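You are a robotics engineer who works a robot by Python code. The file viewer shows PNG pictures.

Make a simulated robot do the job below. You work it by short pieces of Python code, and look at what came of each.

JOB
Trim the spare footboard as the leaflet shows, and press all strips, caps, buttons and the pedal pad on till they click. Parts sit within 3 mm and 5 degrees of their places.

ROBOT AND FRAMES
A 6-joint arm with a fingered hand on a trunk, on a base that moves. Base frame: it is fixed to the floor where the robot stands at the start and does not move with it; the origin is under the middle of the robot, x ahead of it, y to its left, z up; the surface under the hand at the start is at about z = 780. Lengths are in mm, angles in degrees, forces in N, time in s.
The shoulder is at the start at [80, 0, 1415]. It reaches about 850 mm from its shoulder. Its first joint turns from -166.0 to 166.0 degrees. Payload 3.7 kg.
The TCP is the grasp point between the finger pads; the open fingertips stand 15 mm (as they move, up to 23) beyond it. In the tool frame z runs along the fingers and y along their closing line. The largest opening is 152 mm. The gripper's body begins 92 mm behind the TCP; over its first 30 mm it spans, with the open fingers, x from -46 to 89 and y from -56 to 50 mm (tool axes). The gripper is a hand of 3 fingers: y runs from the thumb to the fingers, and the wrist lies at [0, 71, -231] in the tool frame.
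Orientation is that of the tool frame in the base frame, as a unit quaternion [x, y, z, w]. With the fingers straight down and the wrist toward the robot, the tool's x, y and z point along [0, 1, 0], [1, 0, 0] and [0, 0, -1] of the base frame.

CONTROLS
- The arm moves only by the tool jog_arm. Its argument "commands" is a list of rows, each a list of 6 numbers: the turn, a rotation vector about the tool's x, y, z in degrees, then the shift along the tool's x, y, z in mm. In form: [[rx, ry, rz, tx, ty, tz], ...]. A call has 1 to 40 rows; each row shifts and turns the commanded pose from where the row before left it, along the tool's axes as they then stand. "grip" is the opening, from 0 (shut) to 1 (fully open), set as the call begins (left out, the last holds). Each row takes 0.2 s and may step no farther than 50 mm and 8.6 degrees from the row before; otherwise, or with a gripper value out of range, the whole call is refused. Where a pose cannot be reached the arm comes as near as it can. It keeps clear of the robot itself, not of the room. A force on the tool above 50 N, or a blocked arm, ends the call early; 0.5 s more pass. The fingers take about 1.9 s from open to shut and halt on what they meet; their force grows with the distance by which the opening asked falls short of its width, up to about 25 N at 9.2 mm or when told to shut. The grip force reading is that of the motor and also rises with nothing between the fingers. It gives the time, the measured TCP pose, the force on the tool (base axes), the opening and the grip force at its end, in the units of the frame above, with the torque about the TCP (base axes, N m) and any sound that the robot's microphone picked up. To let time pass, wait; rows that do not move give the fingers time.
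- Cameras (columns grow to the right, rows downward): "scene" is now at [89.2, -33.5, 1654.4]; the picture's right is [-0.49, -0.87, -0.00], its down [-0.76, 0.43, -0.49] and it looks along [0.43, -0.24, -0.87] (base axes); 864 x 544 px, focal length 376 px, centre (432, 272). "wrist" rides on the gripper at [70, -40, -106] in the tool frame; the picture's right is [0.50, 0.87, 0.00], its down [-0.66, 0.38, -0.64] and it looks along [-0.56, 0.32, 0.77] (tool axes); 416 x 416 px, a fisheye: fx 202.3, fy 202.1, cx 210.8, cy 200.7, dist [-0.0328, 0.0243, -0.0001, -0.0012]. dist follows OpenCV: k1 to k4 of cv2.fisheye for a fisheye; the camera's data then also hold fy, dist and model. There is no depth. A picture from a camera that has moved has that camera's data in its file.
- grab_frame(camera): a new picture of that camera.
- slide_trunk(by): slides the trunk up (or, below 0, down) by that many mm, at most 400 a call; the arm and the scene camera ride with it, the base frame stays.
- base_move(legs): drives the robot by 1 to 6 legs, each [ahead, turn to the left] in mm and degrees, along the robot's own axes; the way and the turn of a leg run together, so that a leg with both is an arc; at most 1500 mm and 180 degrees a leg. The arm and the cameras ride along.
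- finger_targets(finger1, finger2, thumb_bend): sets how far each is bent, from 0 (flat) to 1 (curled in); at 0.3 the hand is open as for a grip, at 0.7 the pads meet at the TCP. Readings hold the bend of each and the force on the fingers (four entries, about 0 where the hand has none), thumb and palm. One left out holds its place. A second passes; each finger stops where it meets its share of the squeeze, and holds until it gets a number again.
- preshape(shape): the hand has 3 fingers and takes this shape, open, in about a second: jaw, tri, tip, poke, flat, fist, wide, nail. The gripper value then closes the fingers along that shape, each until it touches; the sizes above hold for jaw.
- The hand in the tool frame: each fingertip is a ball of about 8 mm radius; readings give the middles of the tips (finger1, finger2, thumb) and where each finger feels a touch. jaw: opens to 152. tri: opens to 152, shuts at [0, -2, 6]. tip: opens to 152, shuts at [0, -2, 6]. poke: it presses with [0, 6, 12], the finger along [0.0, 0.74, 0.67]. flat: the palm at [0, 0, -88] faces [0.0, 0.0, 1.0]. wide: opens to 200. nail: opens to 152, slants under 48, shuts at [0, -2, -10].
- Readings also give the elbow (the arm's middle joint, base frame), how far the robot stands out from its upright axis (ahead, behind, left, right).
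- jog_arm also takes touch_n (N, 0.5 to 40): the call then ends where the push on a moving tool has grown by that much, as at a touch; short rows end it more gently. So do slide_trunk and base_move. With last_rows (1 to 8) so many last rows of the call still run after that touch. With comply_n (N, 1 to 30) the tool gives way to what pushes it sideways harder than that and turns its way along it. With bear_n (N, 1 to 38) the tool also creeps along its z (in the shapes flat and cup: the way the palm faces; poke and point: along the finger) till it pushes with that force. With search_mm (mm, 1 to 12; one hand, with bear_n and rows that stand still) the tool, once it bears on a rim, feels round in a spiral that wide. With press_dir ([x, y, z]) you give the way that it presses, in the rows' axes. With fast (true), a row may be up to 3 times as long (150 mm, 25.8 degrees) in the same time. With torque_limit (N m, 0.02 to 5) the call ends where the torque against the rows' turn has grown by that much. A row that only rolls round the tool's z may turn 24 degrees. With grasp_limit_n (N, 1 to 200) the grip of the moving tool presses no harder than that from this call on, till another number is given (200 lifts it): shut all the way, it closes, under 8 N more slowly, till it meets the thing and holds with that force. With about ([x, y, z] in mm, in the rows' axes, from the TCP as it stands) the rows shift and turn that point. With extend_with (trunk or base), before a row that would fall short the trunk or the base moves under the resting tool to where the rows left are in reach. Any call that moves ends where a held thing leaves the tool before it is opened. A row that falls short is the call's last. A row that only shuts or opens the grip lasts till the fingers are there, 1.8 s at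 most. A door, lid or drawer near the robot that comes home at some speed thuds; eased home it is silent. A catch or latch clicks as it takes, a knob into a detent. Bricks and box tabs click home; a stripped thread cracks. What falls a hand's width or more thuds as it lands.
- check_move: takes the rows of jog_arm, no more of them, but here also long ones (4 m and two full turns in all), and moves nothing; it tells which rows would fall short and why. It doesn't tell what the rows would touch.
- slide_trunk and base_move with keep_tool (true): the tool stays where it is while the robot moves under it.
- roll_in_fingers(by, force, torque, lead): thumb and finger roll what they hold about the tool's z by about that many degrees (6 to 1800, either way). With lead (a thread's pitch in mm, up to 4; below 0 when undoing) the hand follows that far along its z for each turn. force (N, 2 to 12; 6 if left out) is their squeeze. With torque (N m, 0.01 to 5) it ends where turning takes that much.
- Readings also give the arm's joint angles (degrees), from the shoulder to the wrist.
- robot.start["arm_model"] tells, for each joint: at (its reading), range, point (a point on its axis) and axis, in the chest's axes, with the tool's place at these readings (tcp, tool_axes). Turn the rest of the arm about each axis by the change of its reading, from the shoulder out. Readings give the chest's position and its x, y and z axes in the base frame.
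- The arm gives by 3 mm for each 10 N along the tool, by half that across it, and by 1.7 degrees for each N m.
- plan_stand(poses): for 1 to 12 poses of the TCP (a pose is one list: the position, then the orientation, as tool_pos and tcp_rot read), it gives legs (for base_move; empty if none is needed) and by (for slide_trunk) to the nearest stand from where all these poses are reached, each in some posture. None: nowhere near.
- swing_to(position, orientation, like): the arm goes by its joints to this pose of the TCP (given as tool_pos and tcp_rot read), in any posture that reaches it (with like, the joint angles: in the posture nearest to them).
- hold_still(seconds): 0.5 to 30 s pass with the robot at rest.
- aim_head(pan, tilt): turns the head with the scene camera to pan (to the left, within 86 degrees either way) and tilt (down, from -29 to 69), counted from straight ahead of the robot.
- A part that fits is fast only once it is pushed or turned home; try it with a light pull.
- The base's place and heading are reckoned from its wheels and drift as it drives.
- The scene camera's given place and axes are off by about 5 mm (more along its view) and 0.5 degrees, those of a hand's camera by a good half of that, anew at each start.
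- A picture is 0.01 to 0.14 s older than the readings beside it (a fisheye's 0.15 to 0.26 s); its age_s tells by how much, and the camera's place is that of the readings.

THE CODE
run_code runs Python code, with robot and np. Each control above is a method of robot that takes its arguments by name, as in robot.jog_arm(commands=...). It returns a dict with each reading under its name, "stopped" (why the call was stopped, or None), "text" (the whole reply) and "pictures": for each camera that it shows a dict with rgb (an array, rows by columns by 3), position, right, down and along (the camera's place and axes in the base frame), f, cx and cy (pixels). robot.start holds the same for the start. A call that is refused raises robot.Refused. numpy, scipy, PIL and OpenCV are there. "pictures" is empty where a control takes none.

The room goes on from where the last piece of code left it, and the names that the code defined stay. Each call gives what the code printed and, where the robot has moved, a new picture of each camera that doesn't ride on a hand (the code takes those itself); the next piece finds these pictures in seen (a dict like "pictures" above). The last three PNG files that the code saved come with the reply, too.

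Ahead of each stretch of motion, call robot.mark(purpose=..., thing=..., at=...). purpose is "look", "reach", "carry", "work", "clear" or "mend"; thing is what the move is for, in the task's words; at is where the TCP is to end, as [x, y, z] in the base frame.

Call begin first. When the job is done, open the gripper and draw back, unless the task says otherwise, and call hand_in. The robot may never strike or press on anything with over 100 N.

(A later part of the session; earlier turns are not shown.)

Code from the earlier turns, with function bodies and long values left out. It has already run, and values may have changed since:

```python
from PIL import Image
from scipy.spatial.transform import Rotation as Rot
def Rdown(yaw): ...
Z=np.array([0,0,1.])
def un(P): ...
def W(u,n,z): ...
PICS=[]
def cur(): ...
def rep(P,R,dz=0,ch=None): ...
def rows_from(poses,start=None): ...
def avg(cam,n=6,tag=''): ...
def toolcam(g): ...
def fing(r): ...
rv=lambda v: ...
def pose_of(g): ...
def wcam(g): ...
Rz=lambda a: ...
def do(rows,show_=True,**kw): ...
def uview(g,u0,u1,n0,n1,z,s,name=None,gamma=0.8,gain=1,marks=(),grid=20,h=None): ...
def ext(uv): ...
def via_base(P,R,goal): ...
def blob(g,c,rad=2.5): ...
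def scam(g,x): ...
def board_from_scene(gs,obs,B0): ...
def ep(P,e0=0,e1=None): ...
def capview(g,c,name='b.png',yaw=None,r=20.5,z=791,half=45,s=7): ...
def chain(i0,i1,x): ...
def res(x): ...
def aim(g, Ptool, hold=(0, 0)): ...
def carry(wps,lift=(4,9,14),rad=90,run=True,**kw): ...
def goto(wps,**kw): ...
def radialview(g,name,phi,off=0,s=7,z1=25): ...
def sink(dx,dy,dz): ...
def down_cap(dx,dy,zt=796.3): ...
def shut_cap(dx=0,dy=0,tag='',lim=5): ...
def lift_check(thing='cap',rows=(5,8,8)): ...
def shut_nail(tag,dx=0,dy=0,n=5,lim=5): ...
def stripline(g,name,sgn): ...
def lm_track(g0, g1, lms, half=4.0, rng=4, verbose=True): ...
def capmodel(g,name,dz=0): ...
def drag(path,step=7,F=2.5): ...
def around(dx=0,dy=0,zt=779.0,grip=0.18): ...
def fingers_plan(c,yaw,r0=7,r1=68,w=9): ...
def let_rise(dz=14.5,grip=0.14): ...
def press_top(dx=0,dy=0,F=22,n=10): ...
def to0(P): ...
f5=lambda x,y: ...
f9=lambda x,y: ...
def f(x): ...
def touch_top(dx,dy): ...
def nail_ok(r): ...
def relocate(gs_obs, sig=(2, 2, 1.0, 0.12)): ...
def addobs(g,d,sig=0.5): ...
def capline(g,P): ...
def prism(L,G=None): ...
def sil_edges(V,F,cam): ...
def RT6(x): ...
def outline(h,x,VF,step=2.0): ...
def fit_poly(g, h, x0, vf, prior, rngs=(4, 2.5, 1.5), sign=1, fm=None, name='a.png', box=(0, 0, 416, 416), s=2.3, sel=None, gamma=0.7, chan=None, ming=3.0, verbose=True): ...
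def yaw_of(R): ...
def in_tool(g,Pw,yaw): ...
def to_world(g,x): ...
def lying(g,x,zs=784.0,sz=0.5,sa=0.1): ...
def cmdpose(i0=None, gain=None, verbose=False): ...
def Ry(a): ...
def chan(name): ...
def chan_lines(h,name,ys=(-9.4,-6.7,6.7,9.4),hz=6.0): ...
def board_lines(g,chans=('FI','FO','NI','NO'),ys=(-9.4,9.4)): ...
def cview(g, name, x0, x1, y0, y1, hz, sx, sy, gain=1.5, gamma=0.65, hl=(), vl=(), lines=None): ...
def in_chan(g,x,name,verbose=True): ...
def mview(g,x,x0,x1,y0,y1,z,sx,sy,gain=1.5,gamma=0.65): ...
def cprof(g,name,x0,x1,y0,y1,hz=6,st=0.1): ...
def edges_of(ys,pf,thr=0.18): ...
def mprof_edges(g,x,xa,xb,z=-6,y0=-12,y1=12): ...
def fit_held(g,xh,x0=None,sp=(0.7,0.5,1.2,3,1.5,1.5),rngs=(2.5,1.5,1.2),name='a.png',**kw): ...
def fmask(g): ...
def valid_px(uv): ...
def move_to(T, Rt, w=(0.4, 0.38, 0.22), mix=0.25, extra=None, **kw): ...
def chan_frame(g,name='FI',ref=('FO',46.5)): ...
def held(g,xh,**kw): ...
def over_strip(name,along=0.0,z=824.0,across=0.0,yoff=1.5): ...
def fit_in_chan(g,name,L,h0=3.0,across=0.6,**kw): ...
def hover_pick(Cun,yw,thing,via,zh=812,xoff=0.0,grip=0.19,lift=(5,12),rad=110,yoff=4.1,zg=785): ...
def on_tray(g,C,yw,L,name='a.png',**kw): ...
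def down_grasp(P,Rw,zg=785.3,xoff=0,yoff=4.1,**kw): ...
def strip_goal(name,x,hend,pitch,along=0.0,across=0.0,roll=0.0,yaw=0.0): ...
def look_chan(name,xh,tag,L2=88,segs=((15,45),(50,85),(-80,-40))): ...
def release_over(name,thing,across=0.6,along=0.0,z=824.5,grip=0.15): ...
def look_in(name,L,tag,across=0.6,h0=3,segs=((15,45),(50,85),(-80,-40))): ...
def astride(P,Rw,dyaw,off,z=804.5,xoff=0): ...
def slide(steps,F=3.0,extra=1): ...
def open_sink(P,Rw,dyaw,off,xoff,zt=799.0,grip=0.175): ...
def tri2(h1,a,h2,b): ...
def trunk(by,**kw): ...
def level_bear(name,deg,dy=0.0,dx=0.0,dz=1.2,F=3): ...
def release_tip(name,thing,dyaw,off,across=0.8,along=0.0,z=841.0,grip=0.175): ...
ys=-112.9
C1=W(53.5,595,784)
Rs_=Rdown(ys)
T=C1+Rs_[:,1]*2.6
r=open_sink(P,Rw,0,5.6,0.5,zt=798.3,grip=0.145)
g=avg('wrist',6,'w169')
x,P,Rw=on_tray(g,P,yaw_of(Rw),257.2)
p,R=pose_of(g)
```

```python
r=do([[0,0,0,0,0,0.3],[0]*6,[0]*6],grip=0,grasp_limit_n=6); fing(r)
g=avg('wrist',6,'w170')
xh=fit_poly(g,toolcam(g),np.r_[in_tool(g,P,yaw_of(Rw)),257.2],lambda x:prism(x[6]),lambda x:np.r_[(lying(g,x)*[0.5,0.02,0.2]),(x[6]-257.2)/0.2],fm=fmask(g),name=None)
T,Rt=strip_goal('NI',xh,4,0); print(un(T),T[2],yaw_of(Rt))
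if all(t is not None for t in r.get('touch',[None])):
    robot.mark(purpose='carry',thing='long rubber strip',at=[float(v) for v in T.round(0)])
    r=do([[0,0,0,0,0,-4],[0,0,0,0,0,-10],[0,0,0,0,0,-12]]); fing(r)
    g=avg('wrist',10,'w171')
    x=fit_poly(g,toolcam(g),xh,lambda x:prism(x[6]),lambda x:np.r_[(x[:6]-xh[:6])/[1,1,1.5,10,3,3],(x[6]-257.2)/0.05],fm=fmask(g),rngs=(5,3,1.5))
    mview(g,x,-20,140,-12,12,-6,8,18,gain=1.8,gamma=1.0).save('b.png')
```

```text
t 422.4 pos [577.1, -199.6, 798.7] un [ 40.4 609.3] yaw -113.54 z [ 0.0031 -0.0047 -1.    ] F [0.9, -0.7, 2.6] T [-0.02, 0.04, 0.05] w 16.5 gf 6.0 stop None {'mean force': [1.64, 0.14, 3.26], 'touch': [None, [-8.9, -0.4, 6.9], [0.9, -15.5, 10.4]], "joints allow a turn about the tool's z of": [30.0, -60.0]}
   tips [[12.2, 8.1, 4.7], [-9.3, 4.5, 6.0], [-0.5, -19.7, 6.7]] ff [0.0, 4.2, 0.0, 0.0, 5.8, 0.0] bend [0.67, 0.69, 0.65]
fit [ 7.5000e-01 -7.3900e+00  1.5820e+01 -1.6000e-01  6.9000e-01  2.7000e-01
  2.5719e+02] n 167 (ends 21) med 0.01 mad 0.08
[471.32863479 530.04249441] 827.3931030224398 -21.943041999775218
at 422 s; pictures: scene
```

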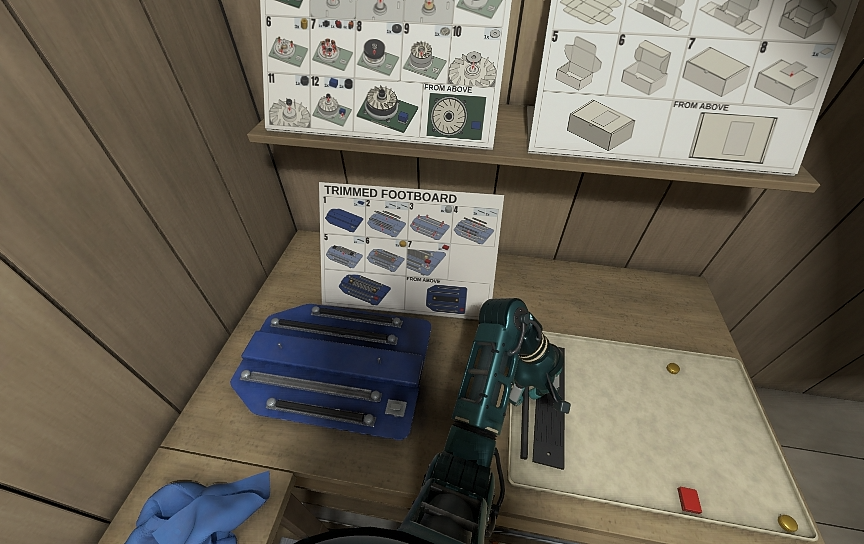

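```python
print(cmdpose()[0],cur()[0])
r=do([[0,0,0,0,0,-1.6],[0]*6,[0]*6,[0]*6],grip=0,grasp_limit_n=7); fing(r)
g=avg('wrist',6,'w171')
xh=fit_poly(g,toolcam(g),xh,lambda x:prism(x[6]),lambda x:np.r_[(lying(g,x)*[0.5,0.02,0.2]),(x[6]-257.2)/0.2],fm=fmask(g))
mview(g,xh,-20,140,-12,12,-6,8,18,gain=1.8,gamma=1.0).save('b.png')
```

```text
[ 576.95815025 -200.05233838  797.97680323] [ 577.1 -199.6  798.7]
t 423.7 pos [575.8, -198.8, 800.2] un [ 40.6 607.8] yaw -113.54 z [ 0.0011 -0.0043 -1.    ] F [-0.5, 0.0, 0.4] T [0.01, 0.01, 0.01] w 14.5 gf 7.2 stop None {'mean force': [0.2, 0.21, 0.45], 'touch': [[9.4, -1.0, 4.9], [-7.9, -0.7, 6.2], [0.2, -14.2, 7.0]], "joints allow a turn about the tool's z of": [30.0, -60.0]}
   tips [[10.2, 5.7, 4.5], [-8.5, 5.1, 6.1], [0.0, -19.1, 6.5]] ff [2.2, 5.9, 0.1, 0.0, 8.0, 0.0] bend [0.7, 0.7, 0.65]
fit [  3.3   -6.49  16.36  -0.52  -0.92   1.63 257.22] n 166 (ends 23) med 0.09 mad 0.19
at 424 s; pictures: scene, a.png, b.png
```

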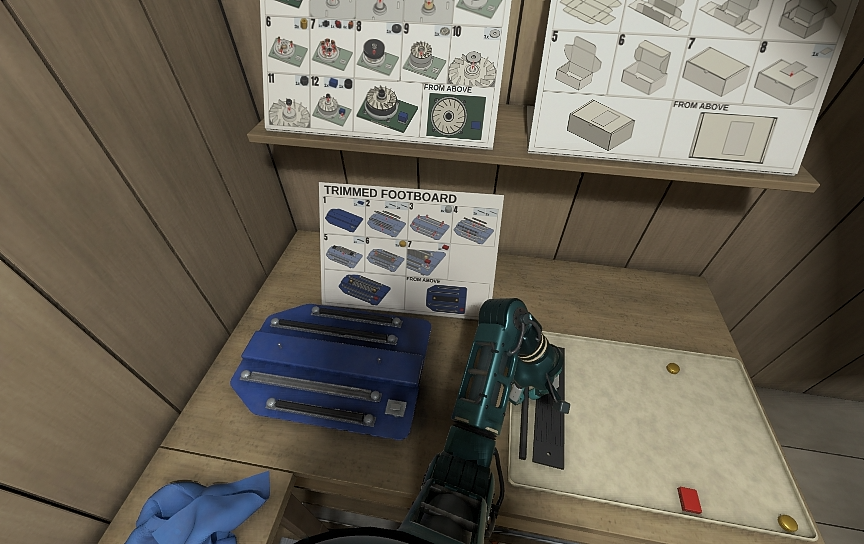

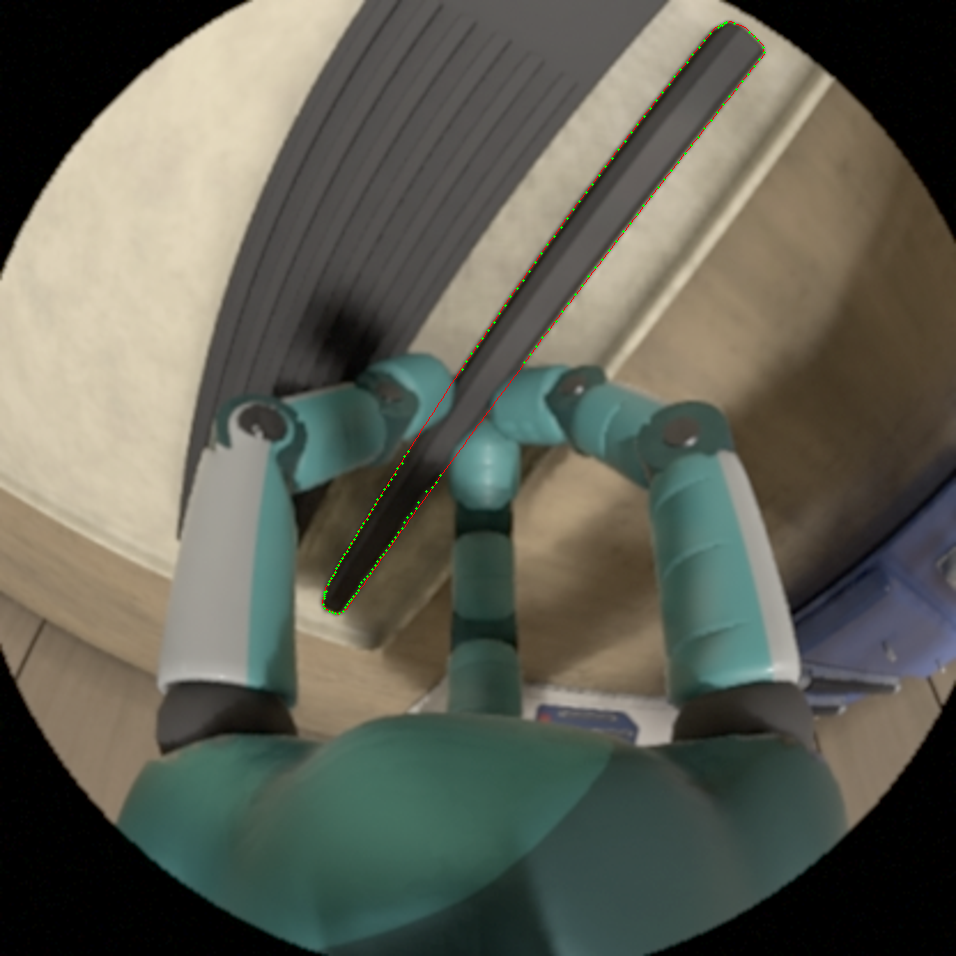

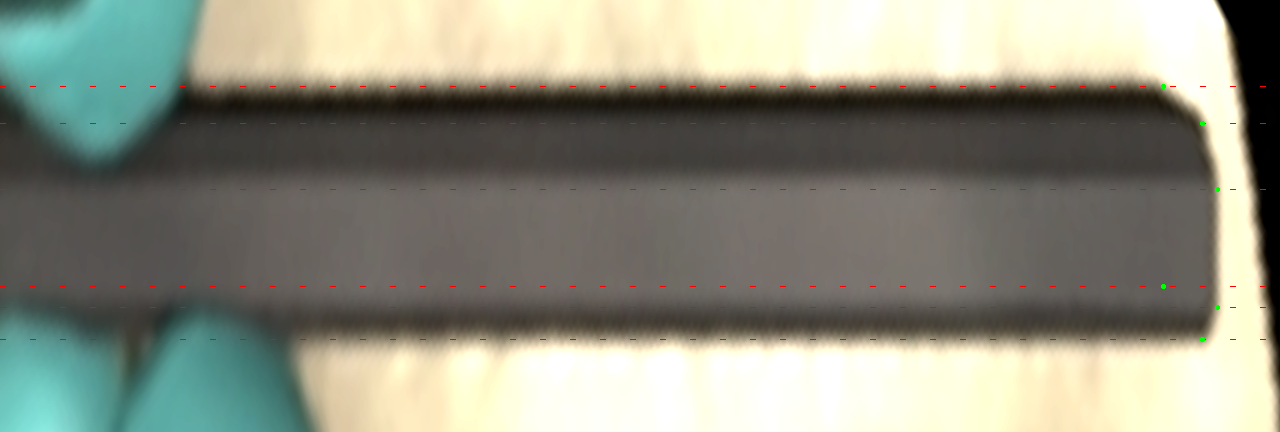

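```python
T,Rt=strip_goal('NI',xh,4,0)
robot.mark(purpose='carry',thing='long rubber strip',at=[float(v) for v in T.round(0)])
r=do([[0,0,0,0,0,-4],[0,0,0,0,0,-10],[0,0,0,0,0,-12]]); fing(r)
g=avg('wrist',10,'w172'); x0=xh.copy(); x0[3]=-6
x=fit_poly(g,toolcam(g),x0,lambda x:prism(x[6]),lambda x:np.r_[(x[:6]-x0[:6])/[1,1,1.5,3,3,3],(x[6]-257.2)/0.05],fm=fmask(g),rngs=(5,3,1.5))
mview(g,x,-20,140,-12,12,-6,8,18,gain=1.8,gamma=1.0).save('b.png'); mprof_edges(g,x,40,115)
```

```text
t 424.8 pos [575.6, -200.8, 826.7] un [ 38.7 608.4] yaw -113.77 z [ 7.0e-04 -6.3e-03 -1.0e+00] F [-0.2, 0.4, 0.2] T [-0.01, 0.0, 0.01] w 14.8 gf 7.3 stop None {'touch': [[9.9, -1.9, 4.9], [-7.4, -0.4, 6.1], [0.0, -13.1, 6.2]], "joints allow a turn about the tool's z of": [20.0, -60.0]}
   tips [[10.1, 6.5, 3.1], [-8.5, 5.1, 6.1], [0.0, -19.1, 6.5]] ff [1.9, 5.8, 0.1, 0.1, 7.7, 0.1] bend [0.7, 0.7, 0.65]
fit [  1.78  -6.59  15.49  -3.92  -0.36   1.47 257.2 ] n 167 (ends 23) med 0.01 mad 0.23
model [np.float64(-6.8), np.float64(-5.3), np.float64(-1.9), np.float64(4.7), np.float64(6.7)] seen [(-11.1, -49), (-7.0, -52), (-5.4, 19), (-2.0, 21), (4.9, -20), (6.8, 95), (11.2, -14)]
at 425 s; pictures: scene, a.png, b.png
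```

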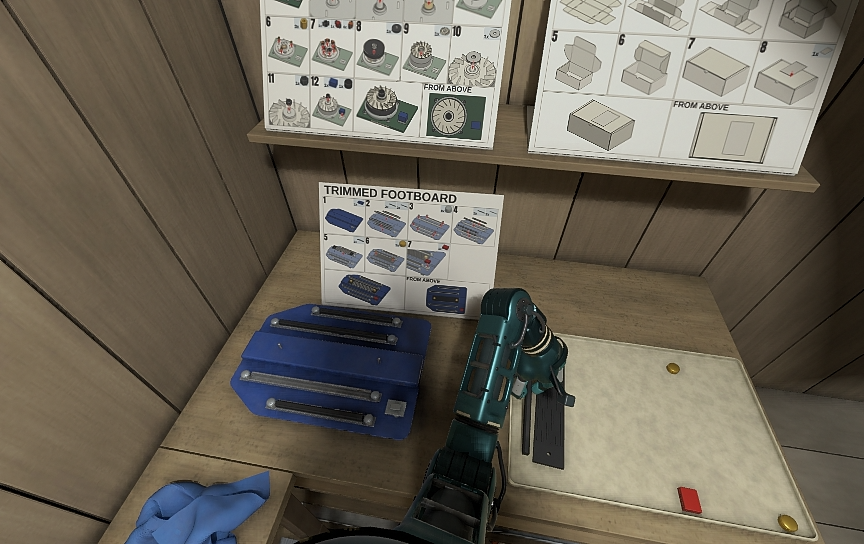

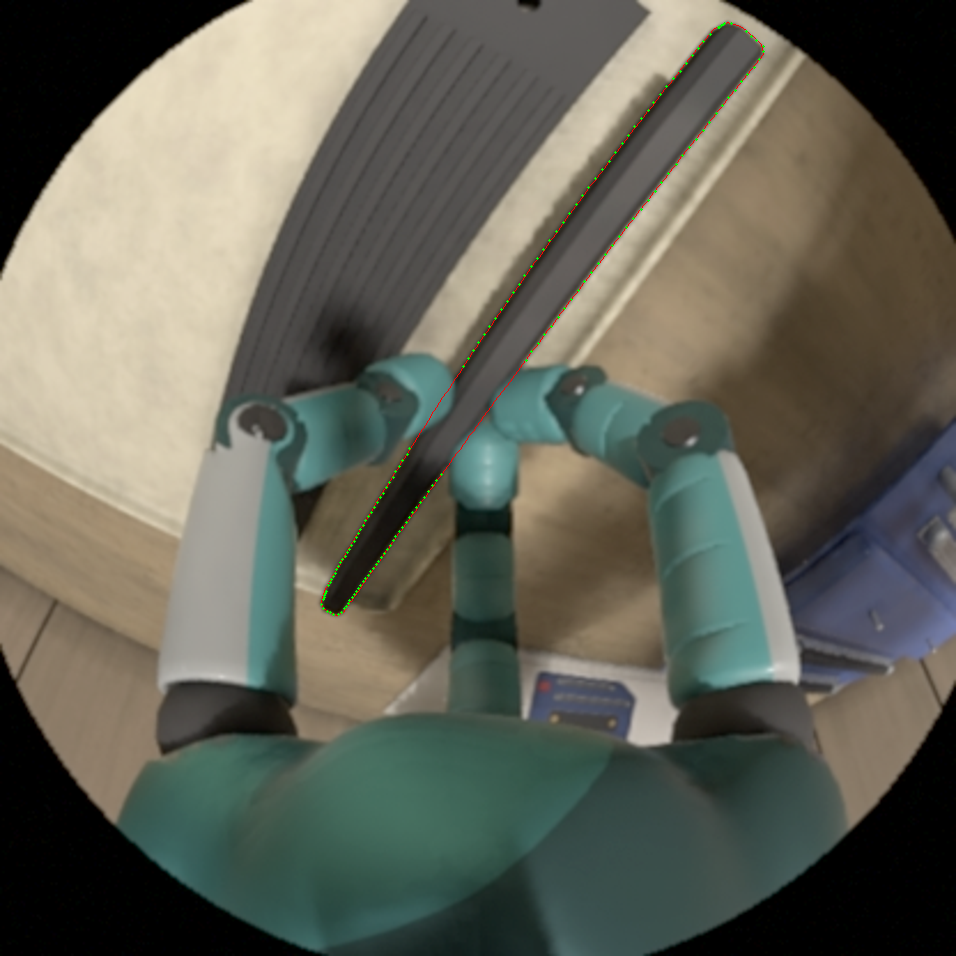

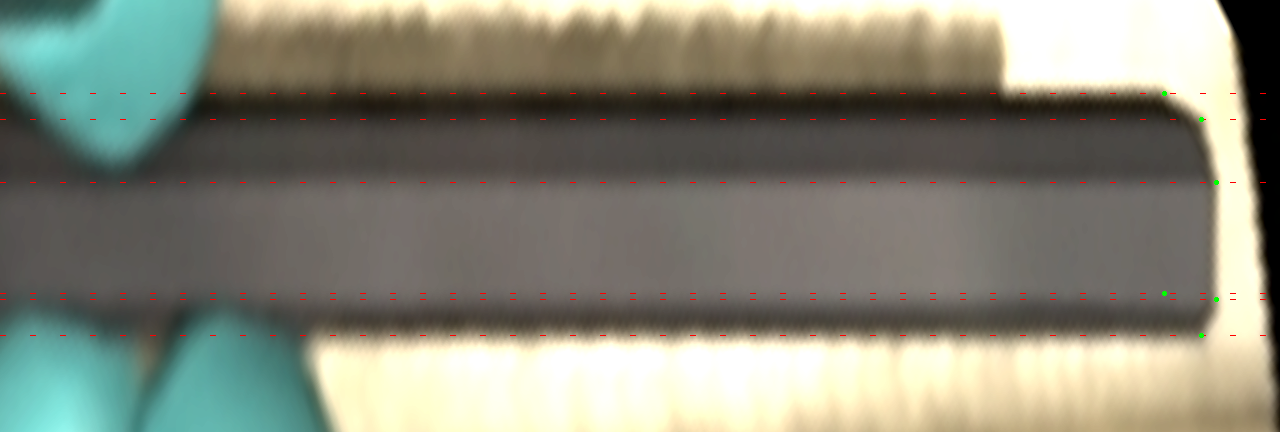

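```python
xh=x.copy(); T,Rt=strip_goal('NI',xh,13,1.5,across=1.5,roll=-2.5); print(un(T),T[2],rep(T,Rt))
r=goto([(W(62,606,860),Rdown(-102)),(W(250,585,886),Rdown(-58)),(W(un(T)[0]-18,un(T)[1]+5,882),Rz(-2)@Rt),(T,Rt)],rad=70)
g=avg('wrist',10,'w173'); C,Rc_=chan('NI')
x=fit_held(g,xh,chan=(0.2,0.2,0.9),fm=fmask(g),rngs=(3,2,1.3)); in_chan(g,x,'NI'); print('cam',(Rc_.T@(wcam(g)['position']-C)).round(1))
SEG=((15,50),(60,100),(100,122),(-110,-60))
for xa,xb in SEG: print(xa,edges_of(*cprof(g,'NI',xa,xb,-16,16)))
cview(g,'NI',-150,160,-20,20,6,4.2,16,vl=(129,-129),hl=(-9.5,-6.6,6.6,9.5),gain=1.8).save('b.png')
```

```text
[472.05976387 528.95011468] 839.3106494292374 [-6, 20, 102, -27, -89, -143] e0.0 elb [290, 287] z959
max err 0.0 J6min -106 J7 -146..-117 J4min 93 elbow zmin 957 (n 316)
[[47, 608, 837], [62, 606, 853], [89, 603, 862], [120, 599, 868], [152, 596, 873], [185, 592, 877], [218, 588, 881], [254, 582, 884], [293, 574, 885], [332, 564, 884], [372, 555, 884], [411, 545, 882], [449, 535, 873], [467, 530, 852], [472, 529, 839]]
t 428.3 pos [670.2, 228.1, 840.2] un [470.6 528.9] yaw -20.94 z [ 0.0227  0.0059 -0.9997] F [-0.4, 0.3, -0.1] T [0.0, 0.01, 0.01] w 15.3 gf 7.1 stop None {'touch': [[10.4, -1.0, 4.6], [-8.1, 0.0, 6.7], [-0.1, -13.1, 5.5]], "joints allow a turn about the tool's z of": [50.0, -30.0]}
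   tips [[9.7, 5.3, 3.9], [-8.5, 5.1, 6.1], [-0.6, -19.5, 5.7]] ff [2.4, 5.7, 0.0, 0.0, 8.2, 0.0] bend [0.69, 0.7, 0.64]
fit [  1.44  -6.92  14.56  -1.11  -0.68   1.92 257.2 ] n 161 (ends 23) med 0.03 mad 0.16
right end (along, across, height) [ 0.31  4.57 14.7 ] left end [ 0.42  1.61 21.72] roll,pitch,yaw [-0.05 -1.56  0.66]
cam [  68.5  -28.4 -137.8]
15 [(-9.7, 14), (-2.3, 4), (-0.1, -17), (6.6, 5), (14.3, -5), (15.6, 5)]
60 [(-9.7, 16), (-6.0, -11), (0.2, -5), (1.9, -3), (6.6, 7), (14.1, -5)]
100 [(-12.8, -5), (-9.3, 20), (-6.1, -16), (-3.5, 4), (-2.1, -4), (0.3, -5), (2.1, -4), (5.7, -5), (6.9, 5), (14.1, -5)]
-110 [(-9.4, 22), (-0.5, -20), (15.4, 12)]
at 428 s; pictures: scene, a.png, b.png
```

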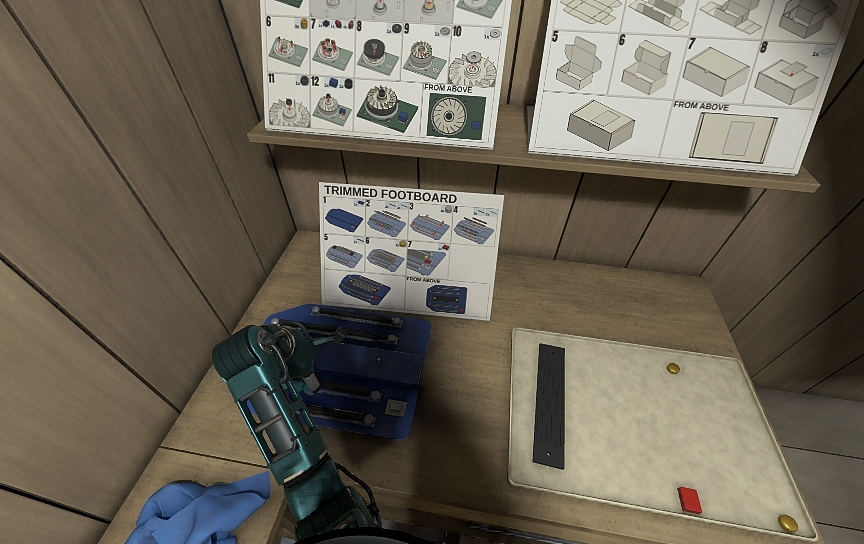

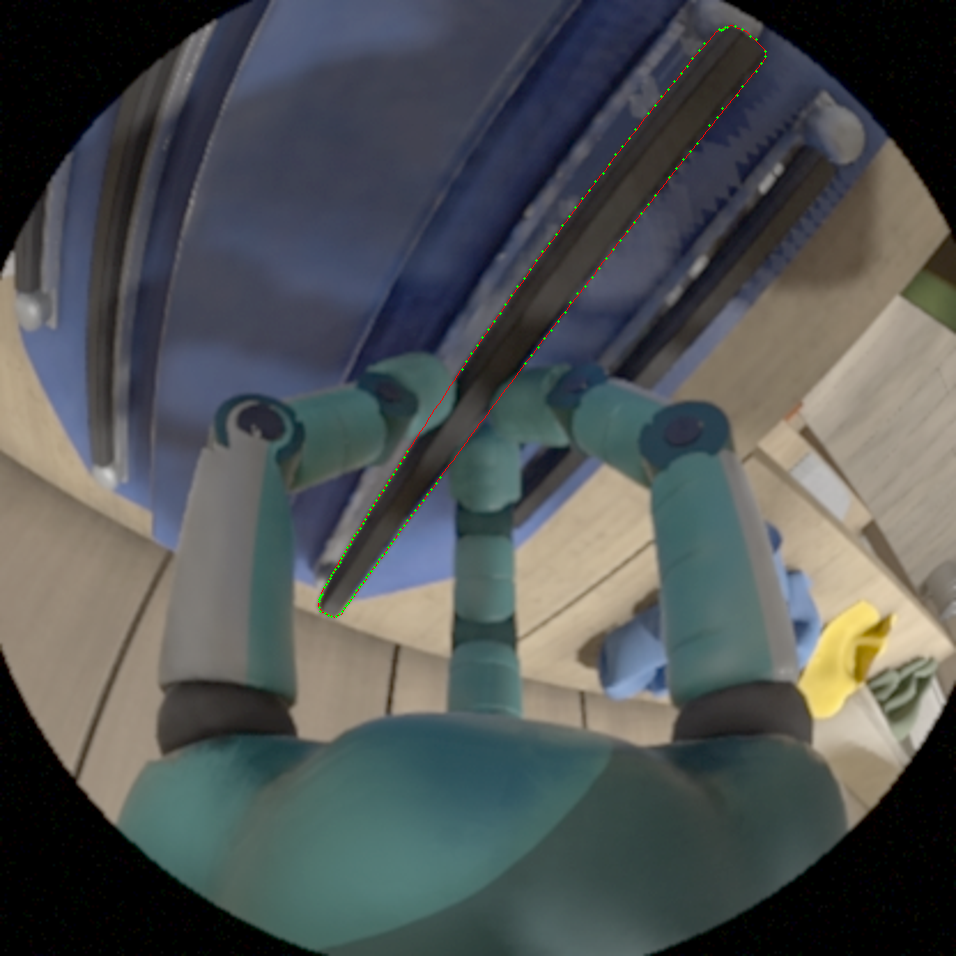

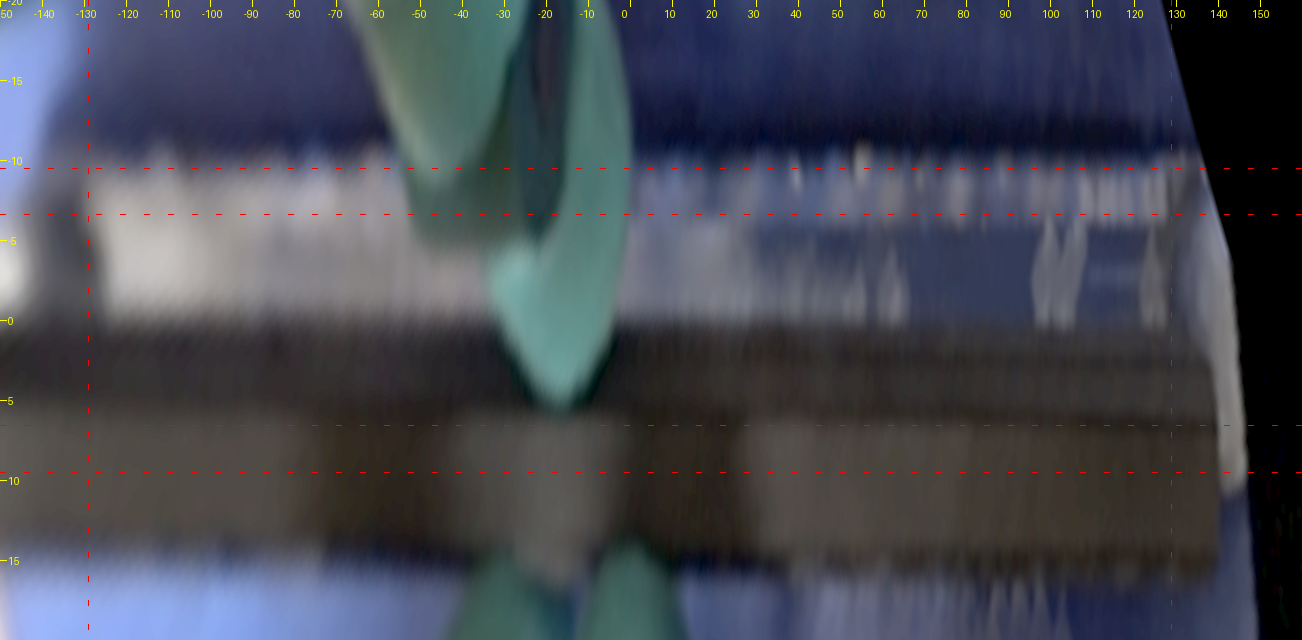

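```python
xh=x.copy(); T,Rt=strip_goal('NI',xh,4.2,1.5,along=-0.5,across=0.4,roll=-1.0); print(un(T),T[2], Rc_.T@(cmdpose()[0]-cur()[0]))
pc,Rc=cmdpose(); p,R=cur(); pc=pc+0.25*(p-pc); Rc=rv(0.25*np.degrees(Rot.from_matrix(R@Rc.T).as_rotvec()))@Rc
v=np.degrees(Rot.from_matrix(Rt@Rc.T).as_rotvec()); d=T-pc
r=do(rows_from([(pc+np.r_[d[:2]*a,d[2]*b],rv(a*v)@Rc) for a,b in ((0.65,0.3),(1,0.62),(1,0.86),(1,1))],start=(pc,Rc))); fing(r)
g,x=look_chan('NI',xh,'w174',L2=129,segs=SEG)
```

```text
[472.26525674 530.07798535] 829.720603054032 [-1.10938155 -0.07856891  0.69369345]
t 429.6 pos [673.3, 231.0, 829.4] un [474.5 530.6] yaw -20.11 z [ 0.0102  0.0169 -0.9998] F [0.3, 0.1, -0.4] T [-0.04, 0.01, -0.01] w 15.4 gf 6.4 stop None {'touch': [[10.8, -0.4, 5.5], [-7.9, -1.4, 6.0], [-0.2, -13.0, 5.8]], "joints allow a turn about the tool's z of": [50.0, -30.0]}
   tips [[9.7, 5.3, 3.9], [-8.3, 3.9, 5.5], [-0.6, -19.5, 5.7]] ff [2.2, 6.3, 0.1, 0.1, 8.5, 0.0] bend [0.7, 0.7, 0.64]
fit [  1.33  -6.95  14.6   -1.75  -1.13   1.99 257.2 ] n 78 (ends 14) med -0.00 mad 0.16
right end (along, across, height) [-2.86  1.13  2.74] left end [-2.67  1.31 12.76] roll,pitch,yaw [-1.57 -2.23 -0.04]
cam [  65.5  -33.  -126.6]
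15 [(-10.6, 15), (-8.3, -8), (-5.1, -3), (-2.1, 3), (1.4, 5), (8.3, -5), (10.2, 10)]
60 [(-10.6, 14), (-7.9, -9), (-5.6, -6), (-4.5, 3), (-2.8, 4), (-0.5, -3), (0.7, 7), (7.6, -7), (9.5, 6)]
100 [(-12.9, -3), (-10.3, 13), (-9.5, 13), (-7.7, -9), (-6.0, -9), (-4.8, 5), (-3.1, 4), (-0.6, -6), (0.5, 5), (7.1, -6), (8.8, 3), (10.0, -6)]
-110 [(-13.4, -3), (-10.3, 11), (-6.3, 6), (-3.6, -17), (2.6, 6), (11.6, 11)]
at 430 s; pictures: scene, b.png
```

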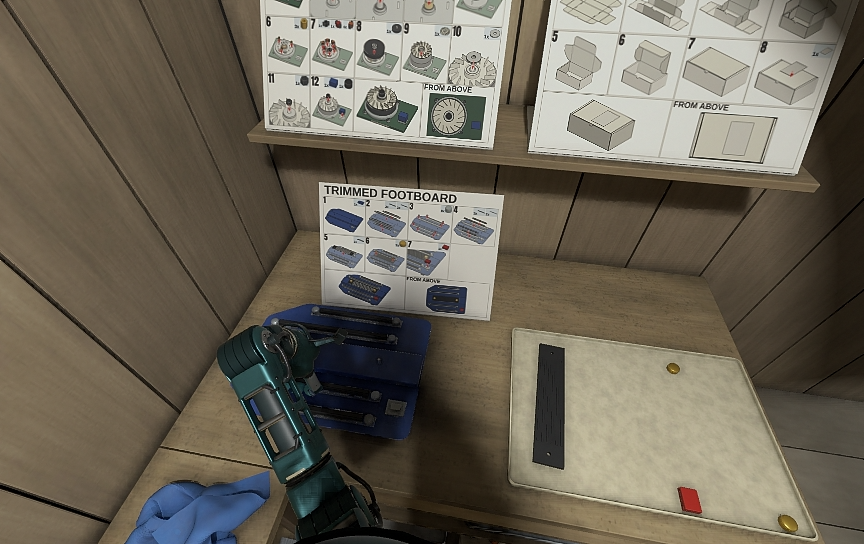

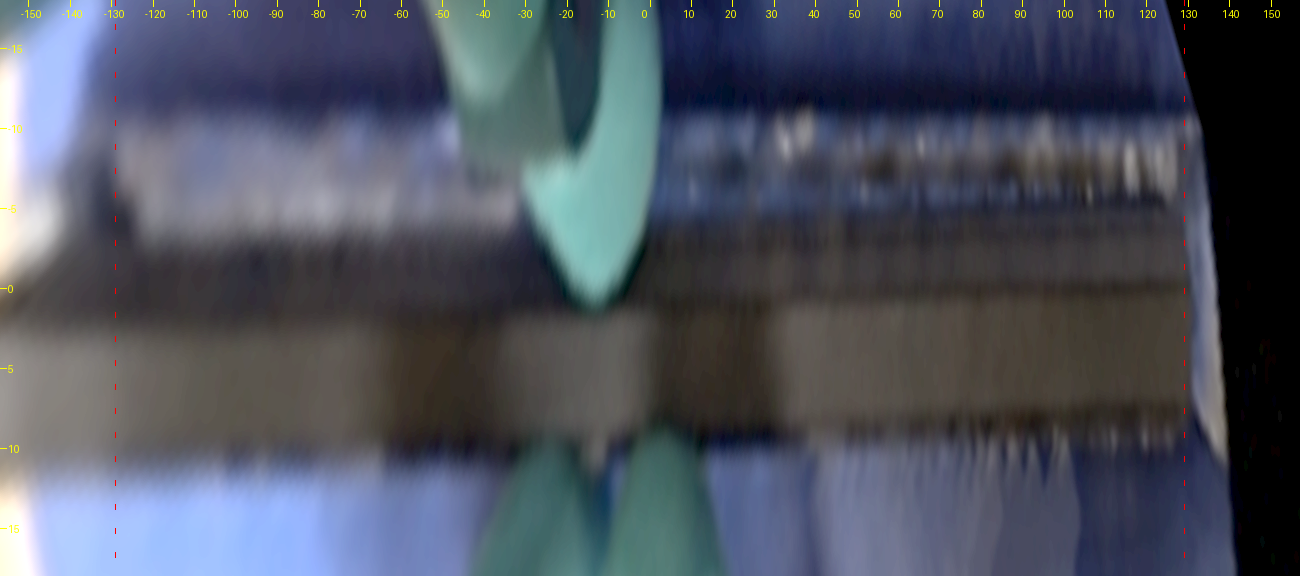

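```python
e=Rc_.T@(cmdpose()[0]-cur()[0]); print(e)
p,R=cur(); ax=R.T@Rc_[:,1]; d=R.T@(Rc_[:,0]*(1.8-0.75*e[0])+Rc_[:,1]*(-0.4-0.75*e[1])); dz=R.T@(-Z)
r=do([np.r_[ax*0.4,d*0.8+dz*0.3],np.r_[ax*0.9,d*0.2+dz*0.9],np.r_[ax*0.9,dz*0.9],[0]*6,[0]*6],bear_n=2.5); fing(r)
g,x=look_chan('NI',x,'w175',L2=129,segs=SEG)
```

```text
[ 1.52303324  0.39932503 -0.11658013]
t 431.1 pos [673.3, 229.1, 828.5] un [472.8 531.3] yaw -20.20 z [-0.0018 -0.0184 -0.9998] F [0.7, 0.0, 2.6] T [0.02, -0.01, 0.0] w 15.8 gf 7.4 stop None {'mean force': [-0.13, 0.68, 2.96], 'touch': [[10.1, -0.9, 4.7], [-8.2, -1.1, 7.7], [-0.8, -13.5, 5.9]], "joints allow a turn about the tool's z of": [50.0, -30.0]}
   tips [[9.7, 5.3, 3.9], [-8.1, 4.6, 4.8], [-0.6, -19.5, 5.7]] ff [2.3, 8.8, 0.0, 0.0, 8.4, 0.0] bend [0.69, 0.7, 0.64]
fit [  1.57  -7.01  14.09  -1.97  -0.82   2.14 257.2 ] n 82 (ends 18) med -0.09 mad 0.16
right end (along, across, height) [-1.09  0.03  6.77] left end [-1.09 -0.69  5.8 ] roll,pitch,yaw [-1.74  0.22  0.16]
cam [  62.5  -34.3 -127.1]
15 [(-11.8, 14), (-9.2, -6), (-6.5, -3), (-3.6, 3), (-0.2, 5), (6.9, -6), (8.8, 13)]
60 [(-11.8, 16), (-9.3, -9), (-7.5, 4), (-6.3, -6), (-3.5, 3), (-0.2, 8), (7.0, -7), (9.0, 7)]
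100 [(-11.6, 13), (-8.5, -8), (-6.3, -7), (-5.2, 3), (-3.5, 3), (-1.0, -5), (0.1, 6), (6.9, -6)]
-110 [(-15.3, -3), (-11.6, 11), (-6.9, -9), (-0.5, 6), (7.9, 9)]
at 431 s; pictures: scene, b.png
```

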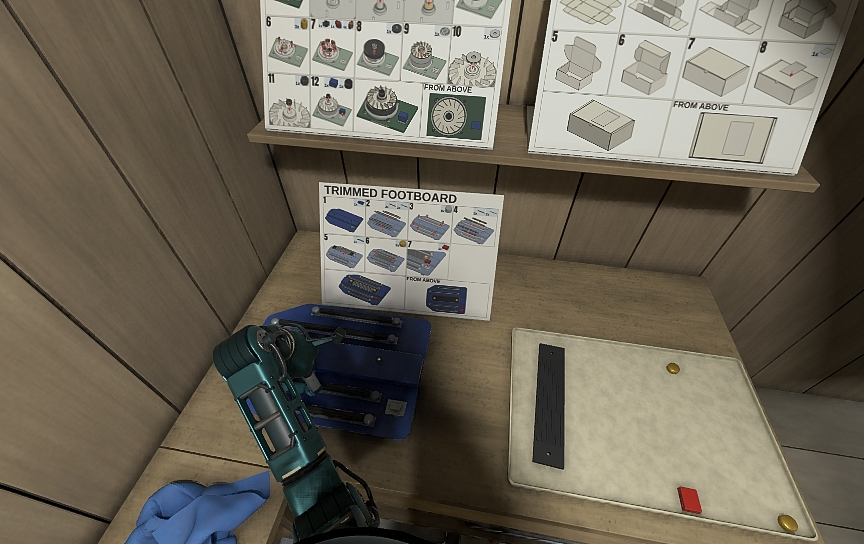

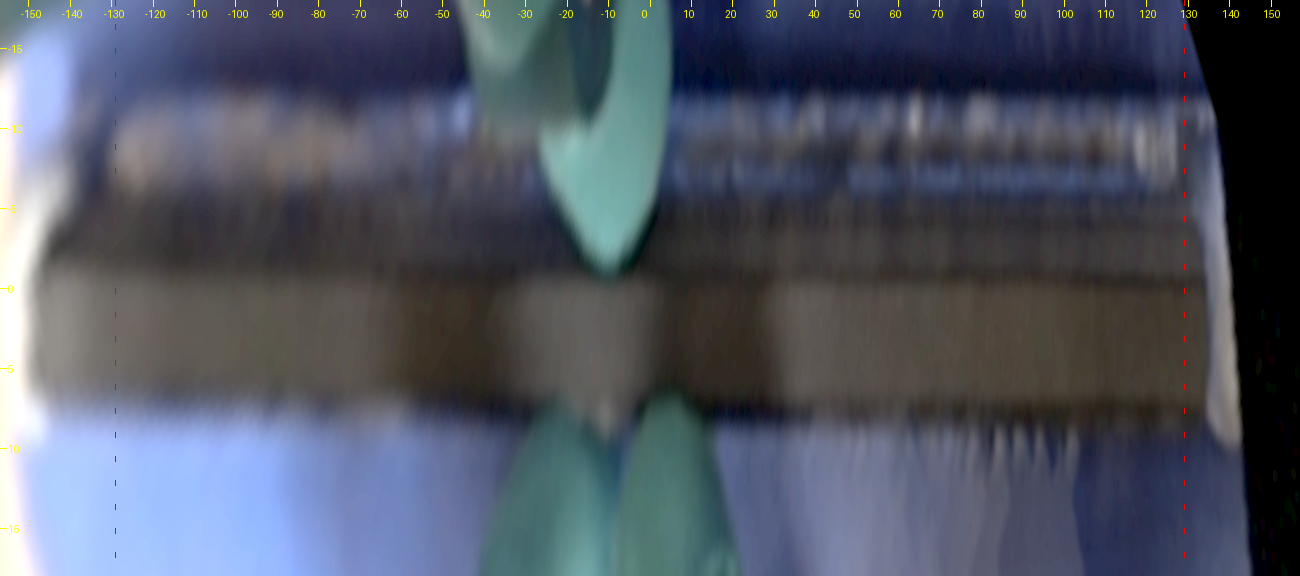

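```python
r=release_tip('NI','long rubber strip',0,1.9,across=0.2,along=0,grip=0.165)
g,x=look_in('NI',257.2,'w176',across=0.3,segs=SEG)
```

```text
cmd-actual [0.4 0.4 1.7]
t 432.9 pos [675.3, 227.0, 841.1] un [471.6 534. ] yaw -22.02 z [ 0.0011 -0.0017 -1.    ] F [0.3, 0.8, -0.3] T [0.02, 0.01, -0.01] w 24.9 gf 0.0 stop None {"joints allow a turn about the tool's z of": [50.0, -30.0]}
   tips [[16.4, 10.2, 6.0], [-18.0, 9.6, 6.3], [0.4, -21.3, 5.9]] ff [0.0, 0.0, 0.0, 0.0, 0.1, 0.1] bend [0.64, 0.64, 0.63]
fit [-2.500e-01 -4.040e+00  3.134e+01  7.400e-01 -1.600e-01  2.400e-01
  2.572e+02] n 101 (ends 19) med -0.01 mad 0.15
right end (along, across, height) [-1.15  0.43  1.57] left end [-1.15  0.33  1.89] roll,pitch,yaw [ 0.76 -0.07  0.02]
cam [  67.3  -35.  -138.6]
15 [(-10.3, 11), (7.9, 34), (10.1, -28)]
60 [(-10.6, 15), (-8.3, -10), (-0.5, 7), (6.0, -6), (7.8, 29), (9.9, -24)]
100 [(-10.4, 15), (-8.2, -10), (-6.2, -8), (6.1, -6), (7.9, 25), (10.0, -30)]
-110 [(-10.3, 10), (-5.8, -9), (-0.5, 7), (7.7, 22), (10.5, -14)]
at 433 s; pictures: scene, b.png
```

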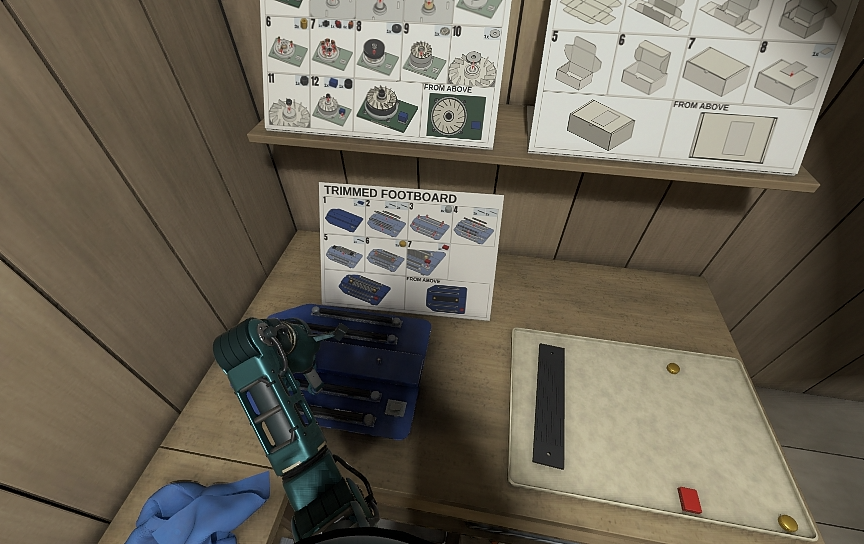

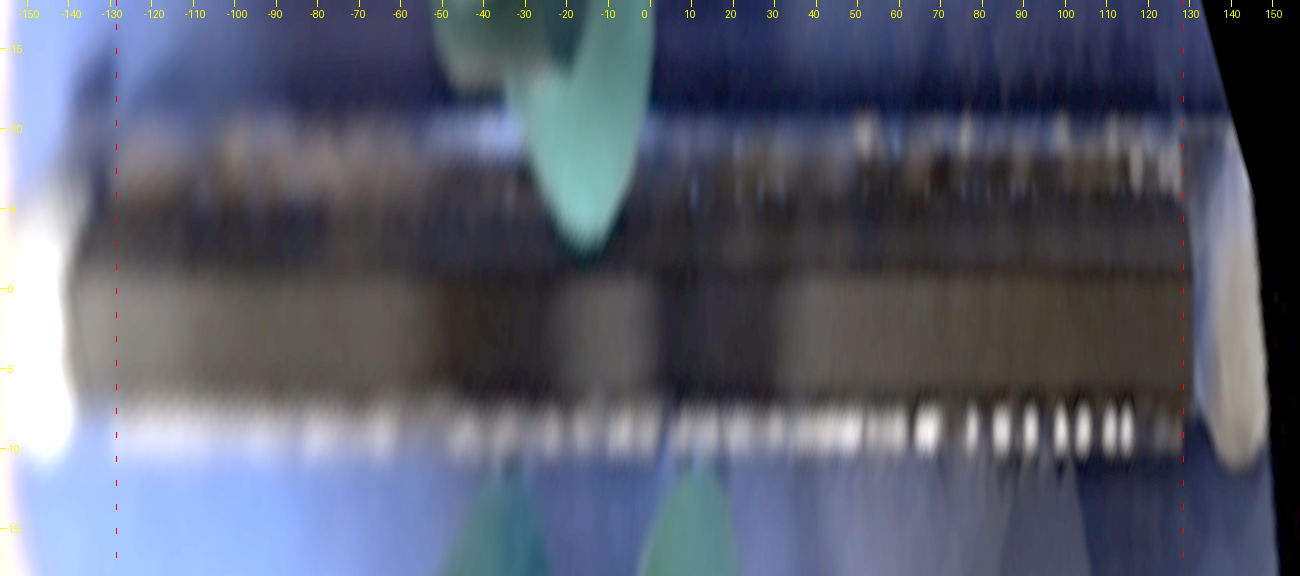

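```python
r=press_top(0,-1.6,F=24,n=10)
g,x=look_in('NI',257.2,'w177',across=0.3,h0=1,segs=SEG)
```

```text
t 435.1 pos [676.4, 226.8, 835.7] un [471.8 535.1] yaw -22.27 z [ 0.015   0.01   -0.9998] F [-4.6, 3.4, 24.3] T [0.1, 0.09, 0.05] w 0.0 gf 11.8 stop None {'mean force': [-2.09, 1.34, 10.14], 'touch': [None, [-2.8, -0.3, 10.4], None], "joints allow a turn about the tool's z of": [50.0, -30.0], 'heard': 'snap'}
   tips [[5.6, 3.9, 6.3], [-6.2, 3.5, 5.7], [0.2, -6.8, 7.6]] ff [0.1, 33.2, 0.0, 0.0, 0.0, 0.0] bend [0.7, 0.71, 0.7]
fit [ 1.340e+00 -2.580e+00  2.823e+01  2.700e-01  7.800e-01 -2.000e-02
  2.572e+02] n 82 (ends 20) med -0.02 mad 0.19
right end (along, across, height) [-1.3   0.63  0.43] left end [-1.3   0.28  0.46] roll,pitch,yaw [ 0.91 -0.01  0.08]
cam [  67.8  -34.6 -133.6]
15 [(-10.7, 13), (-6.4, -12), (-0.7, 7), (7.6, 29), (9.7, -26)]
60 [(-9.7, 12), (-6.4, -15), (-0.7, 8), (5.9, -7), (7.6, 34), (9.6, -31)]
100 [(-10.5, 13), (-9.7, 15), (-7.7, -7), (-6.5, -18), (-0.5, 5), (5.9, -6), (7.7, 29), (9.6, -27)]
-110 [(-10.8, 8), (-6.1, -8), (-0.9, 8), (7.3, 17), (10.1, -11)]
at 435 s; pictures: scene, b.png
```

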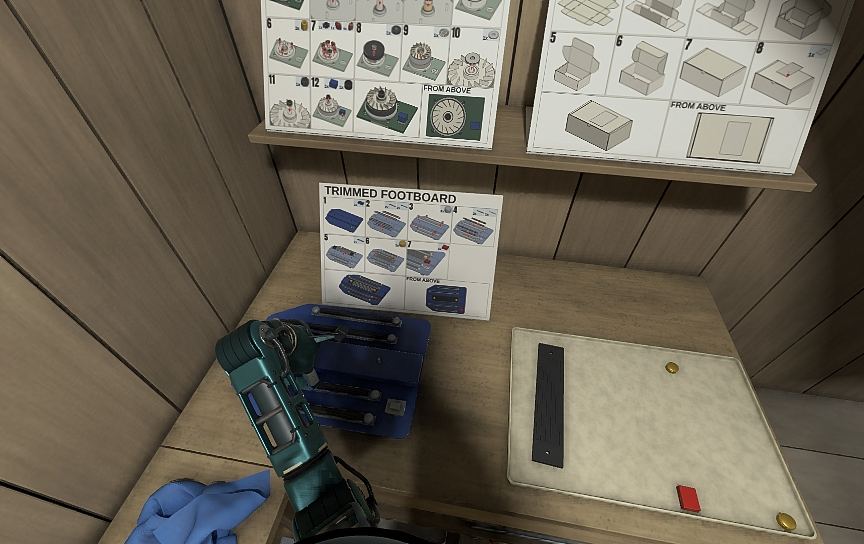

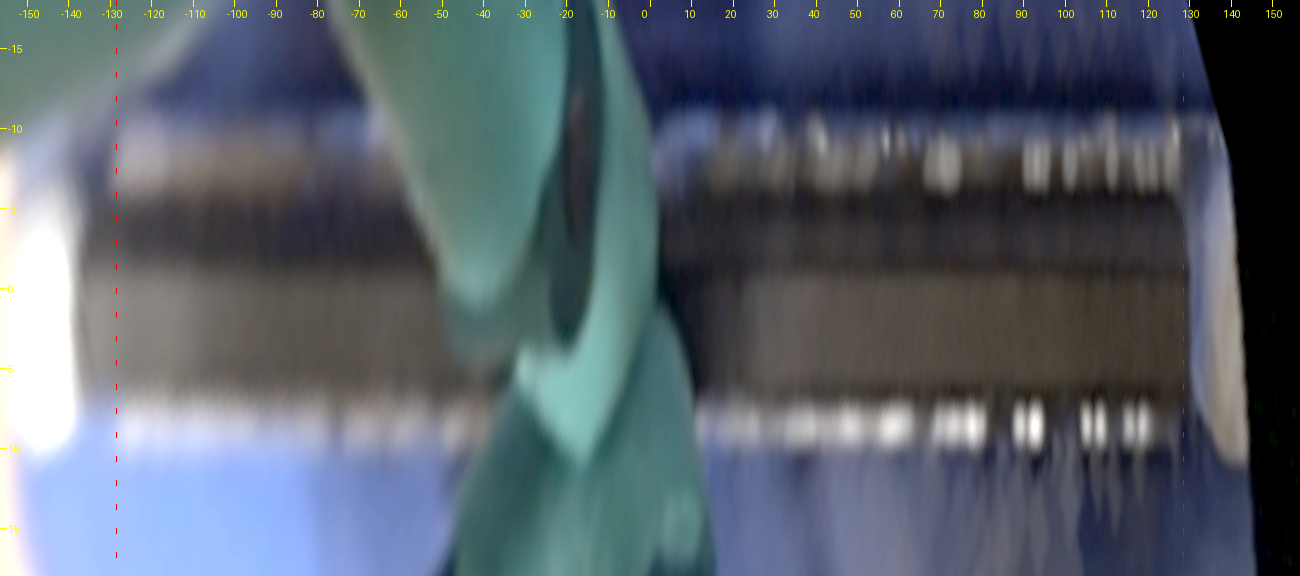

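```python
byt={x_['tag']:x_ for x_ in PICS}
for t in ('w146','w142','w167','w124','w120'):
    h=wcam(byt[t]); print(t,un(h['position']).round(1),h['position'][2].round(1))
ims=[uview(byt['w146'],-55,45,460,560,785,6.4,None,gamma=0.55,grid=10,gain=1.3),uview(byt['w124'],-65,35,650,750,785,6.4,None,gamma=0.55,grid=10,gain=1.3)]
I=Image.new('RGB',(1290,640)); I.paste(ims[0],(0,0)); I.paste(ims[1],(648,0)); I.save('a.png')
ims=[uview(byt['w167'],-55,45,460,560,785,6.4,None,gamma=0.55,grid=10,gain=1.3),uview(byt['w114'],-65,35,650,750,785,6.4,None,gamma=0.55,grid=10,gain=1.3)]
I=Image.new('RGB',(1290,640)); I.paste(ims[0],(0,0)); I.paste(ims[1],(648,0)); I.save('b.png')
```

```text
w146 [-112.2  557.2] 889.7
w142 [-107.   556.3] 918.2
w167 [ 15.7 528.2] 935.8
w124 [-51.9 700.9] 887.4
w120 [-16.7 723. ] 929.4
at 435 s; pictures: a.png, b.png
```

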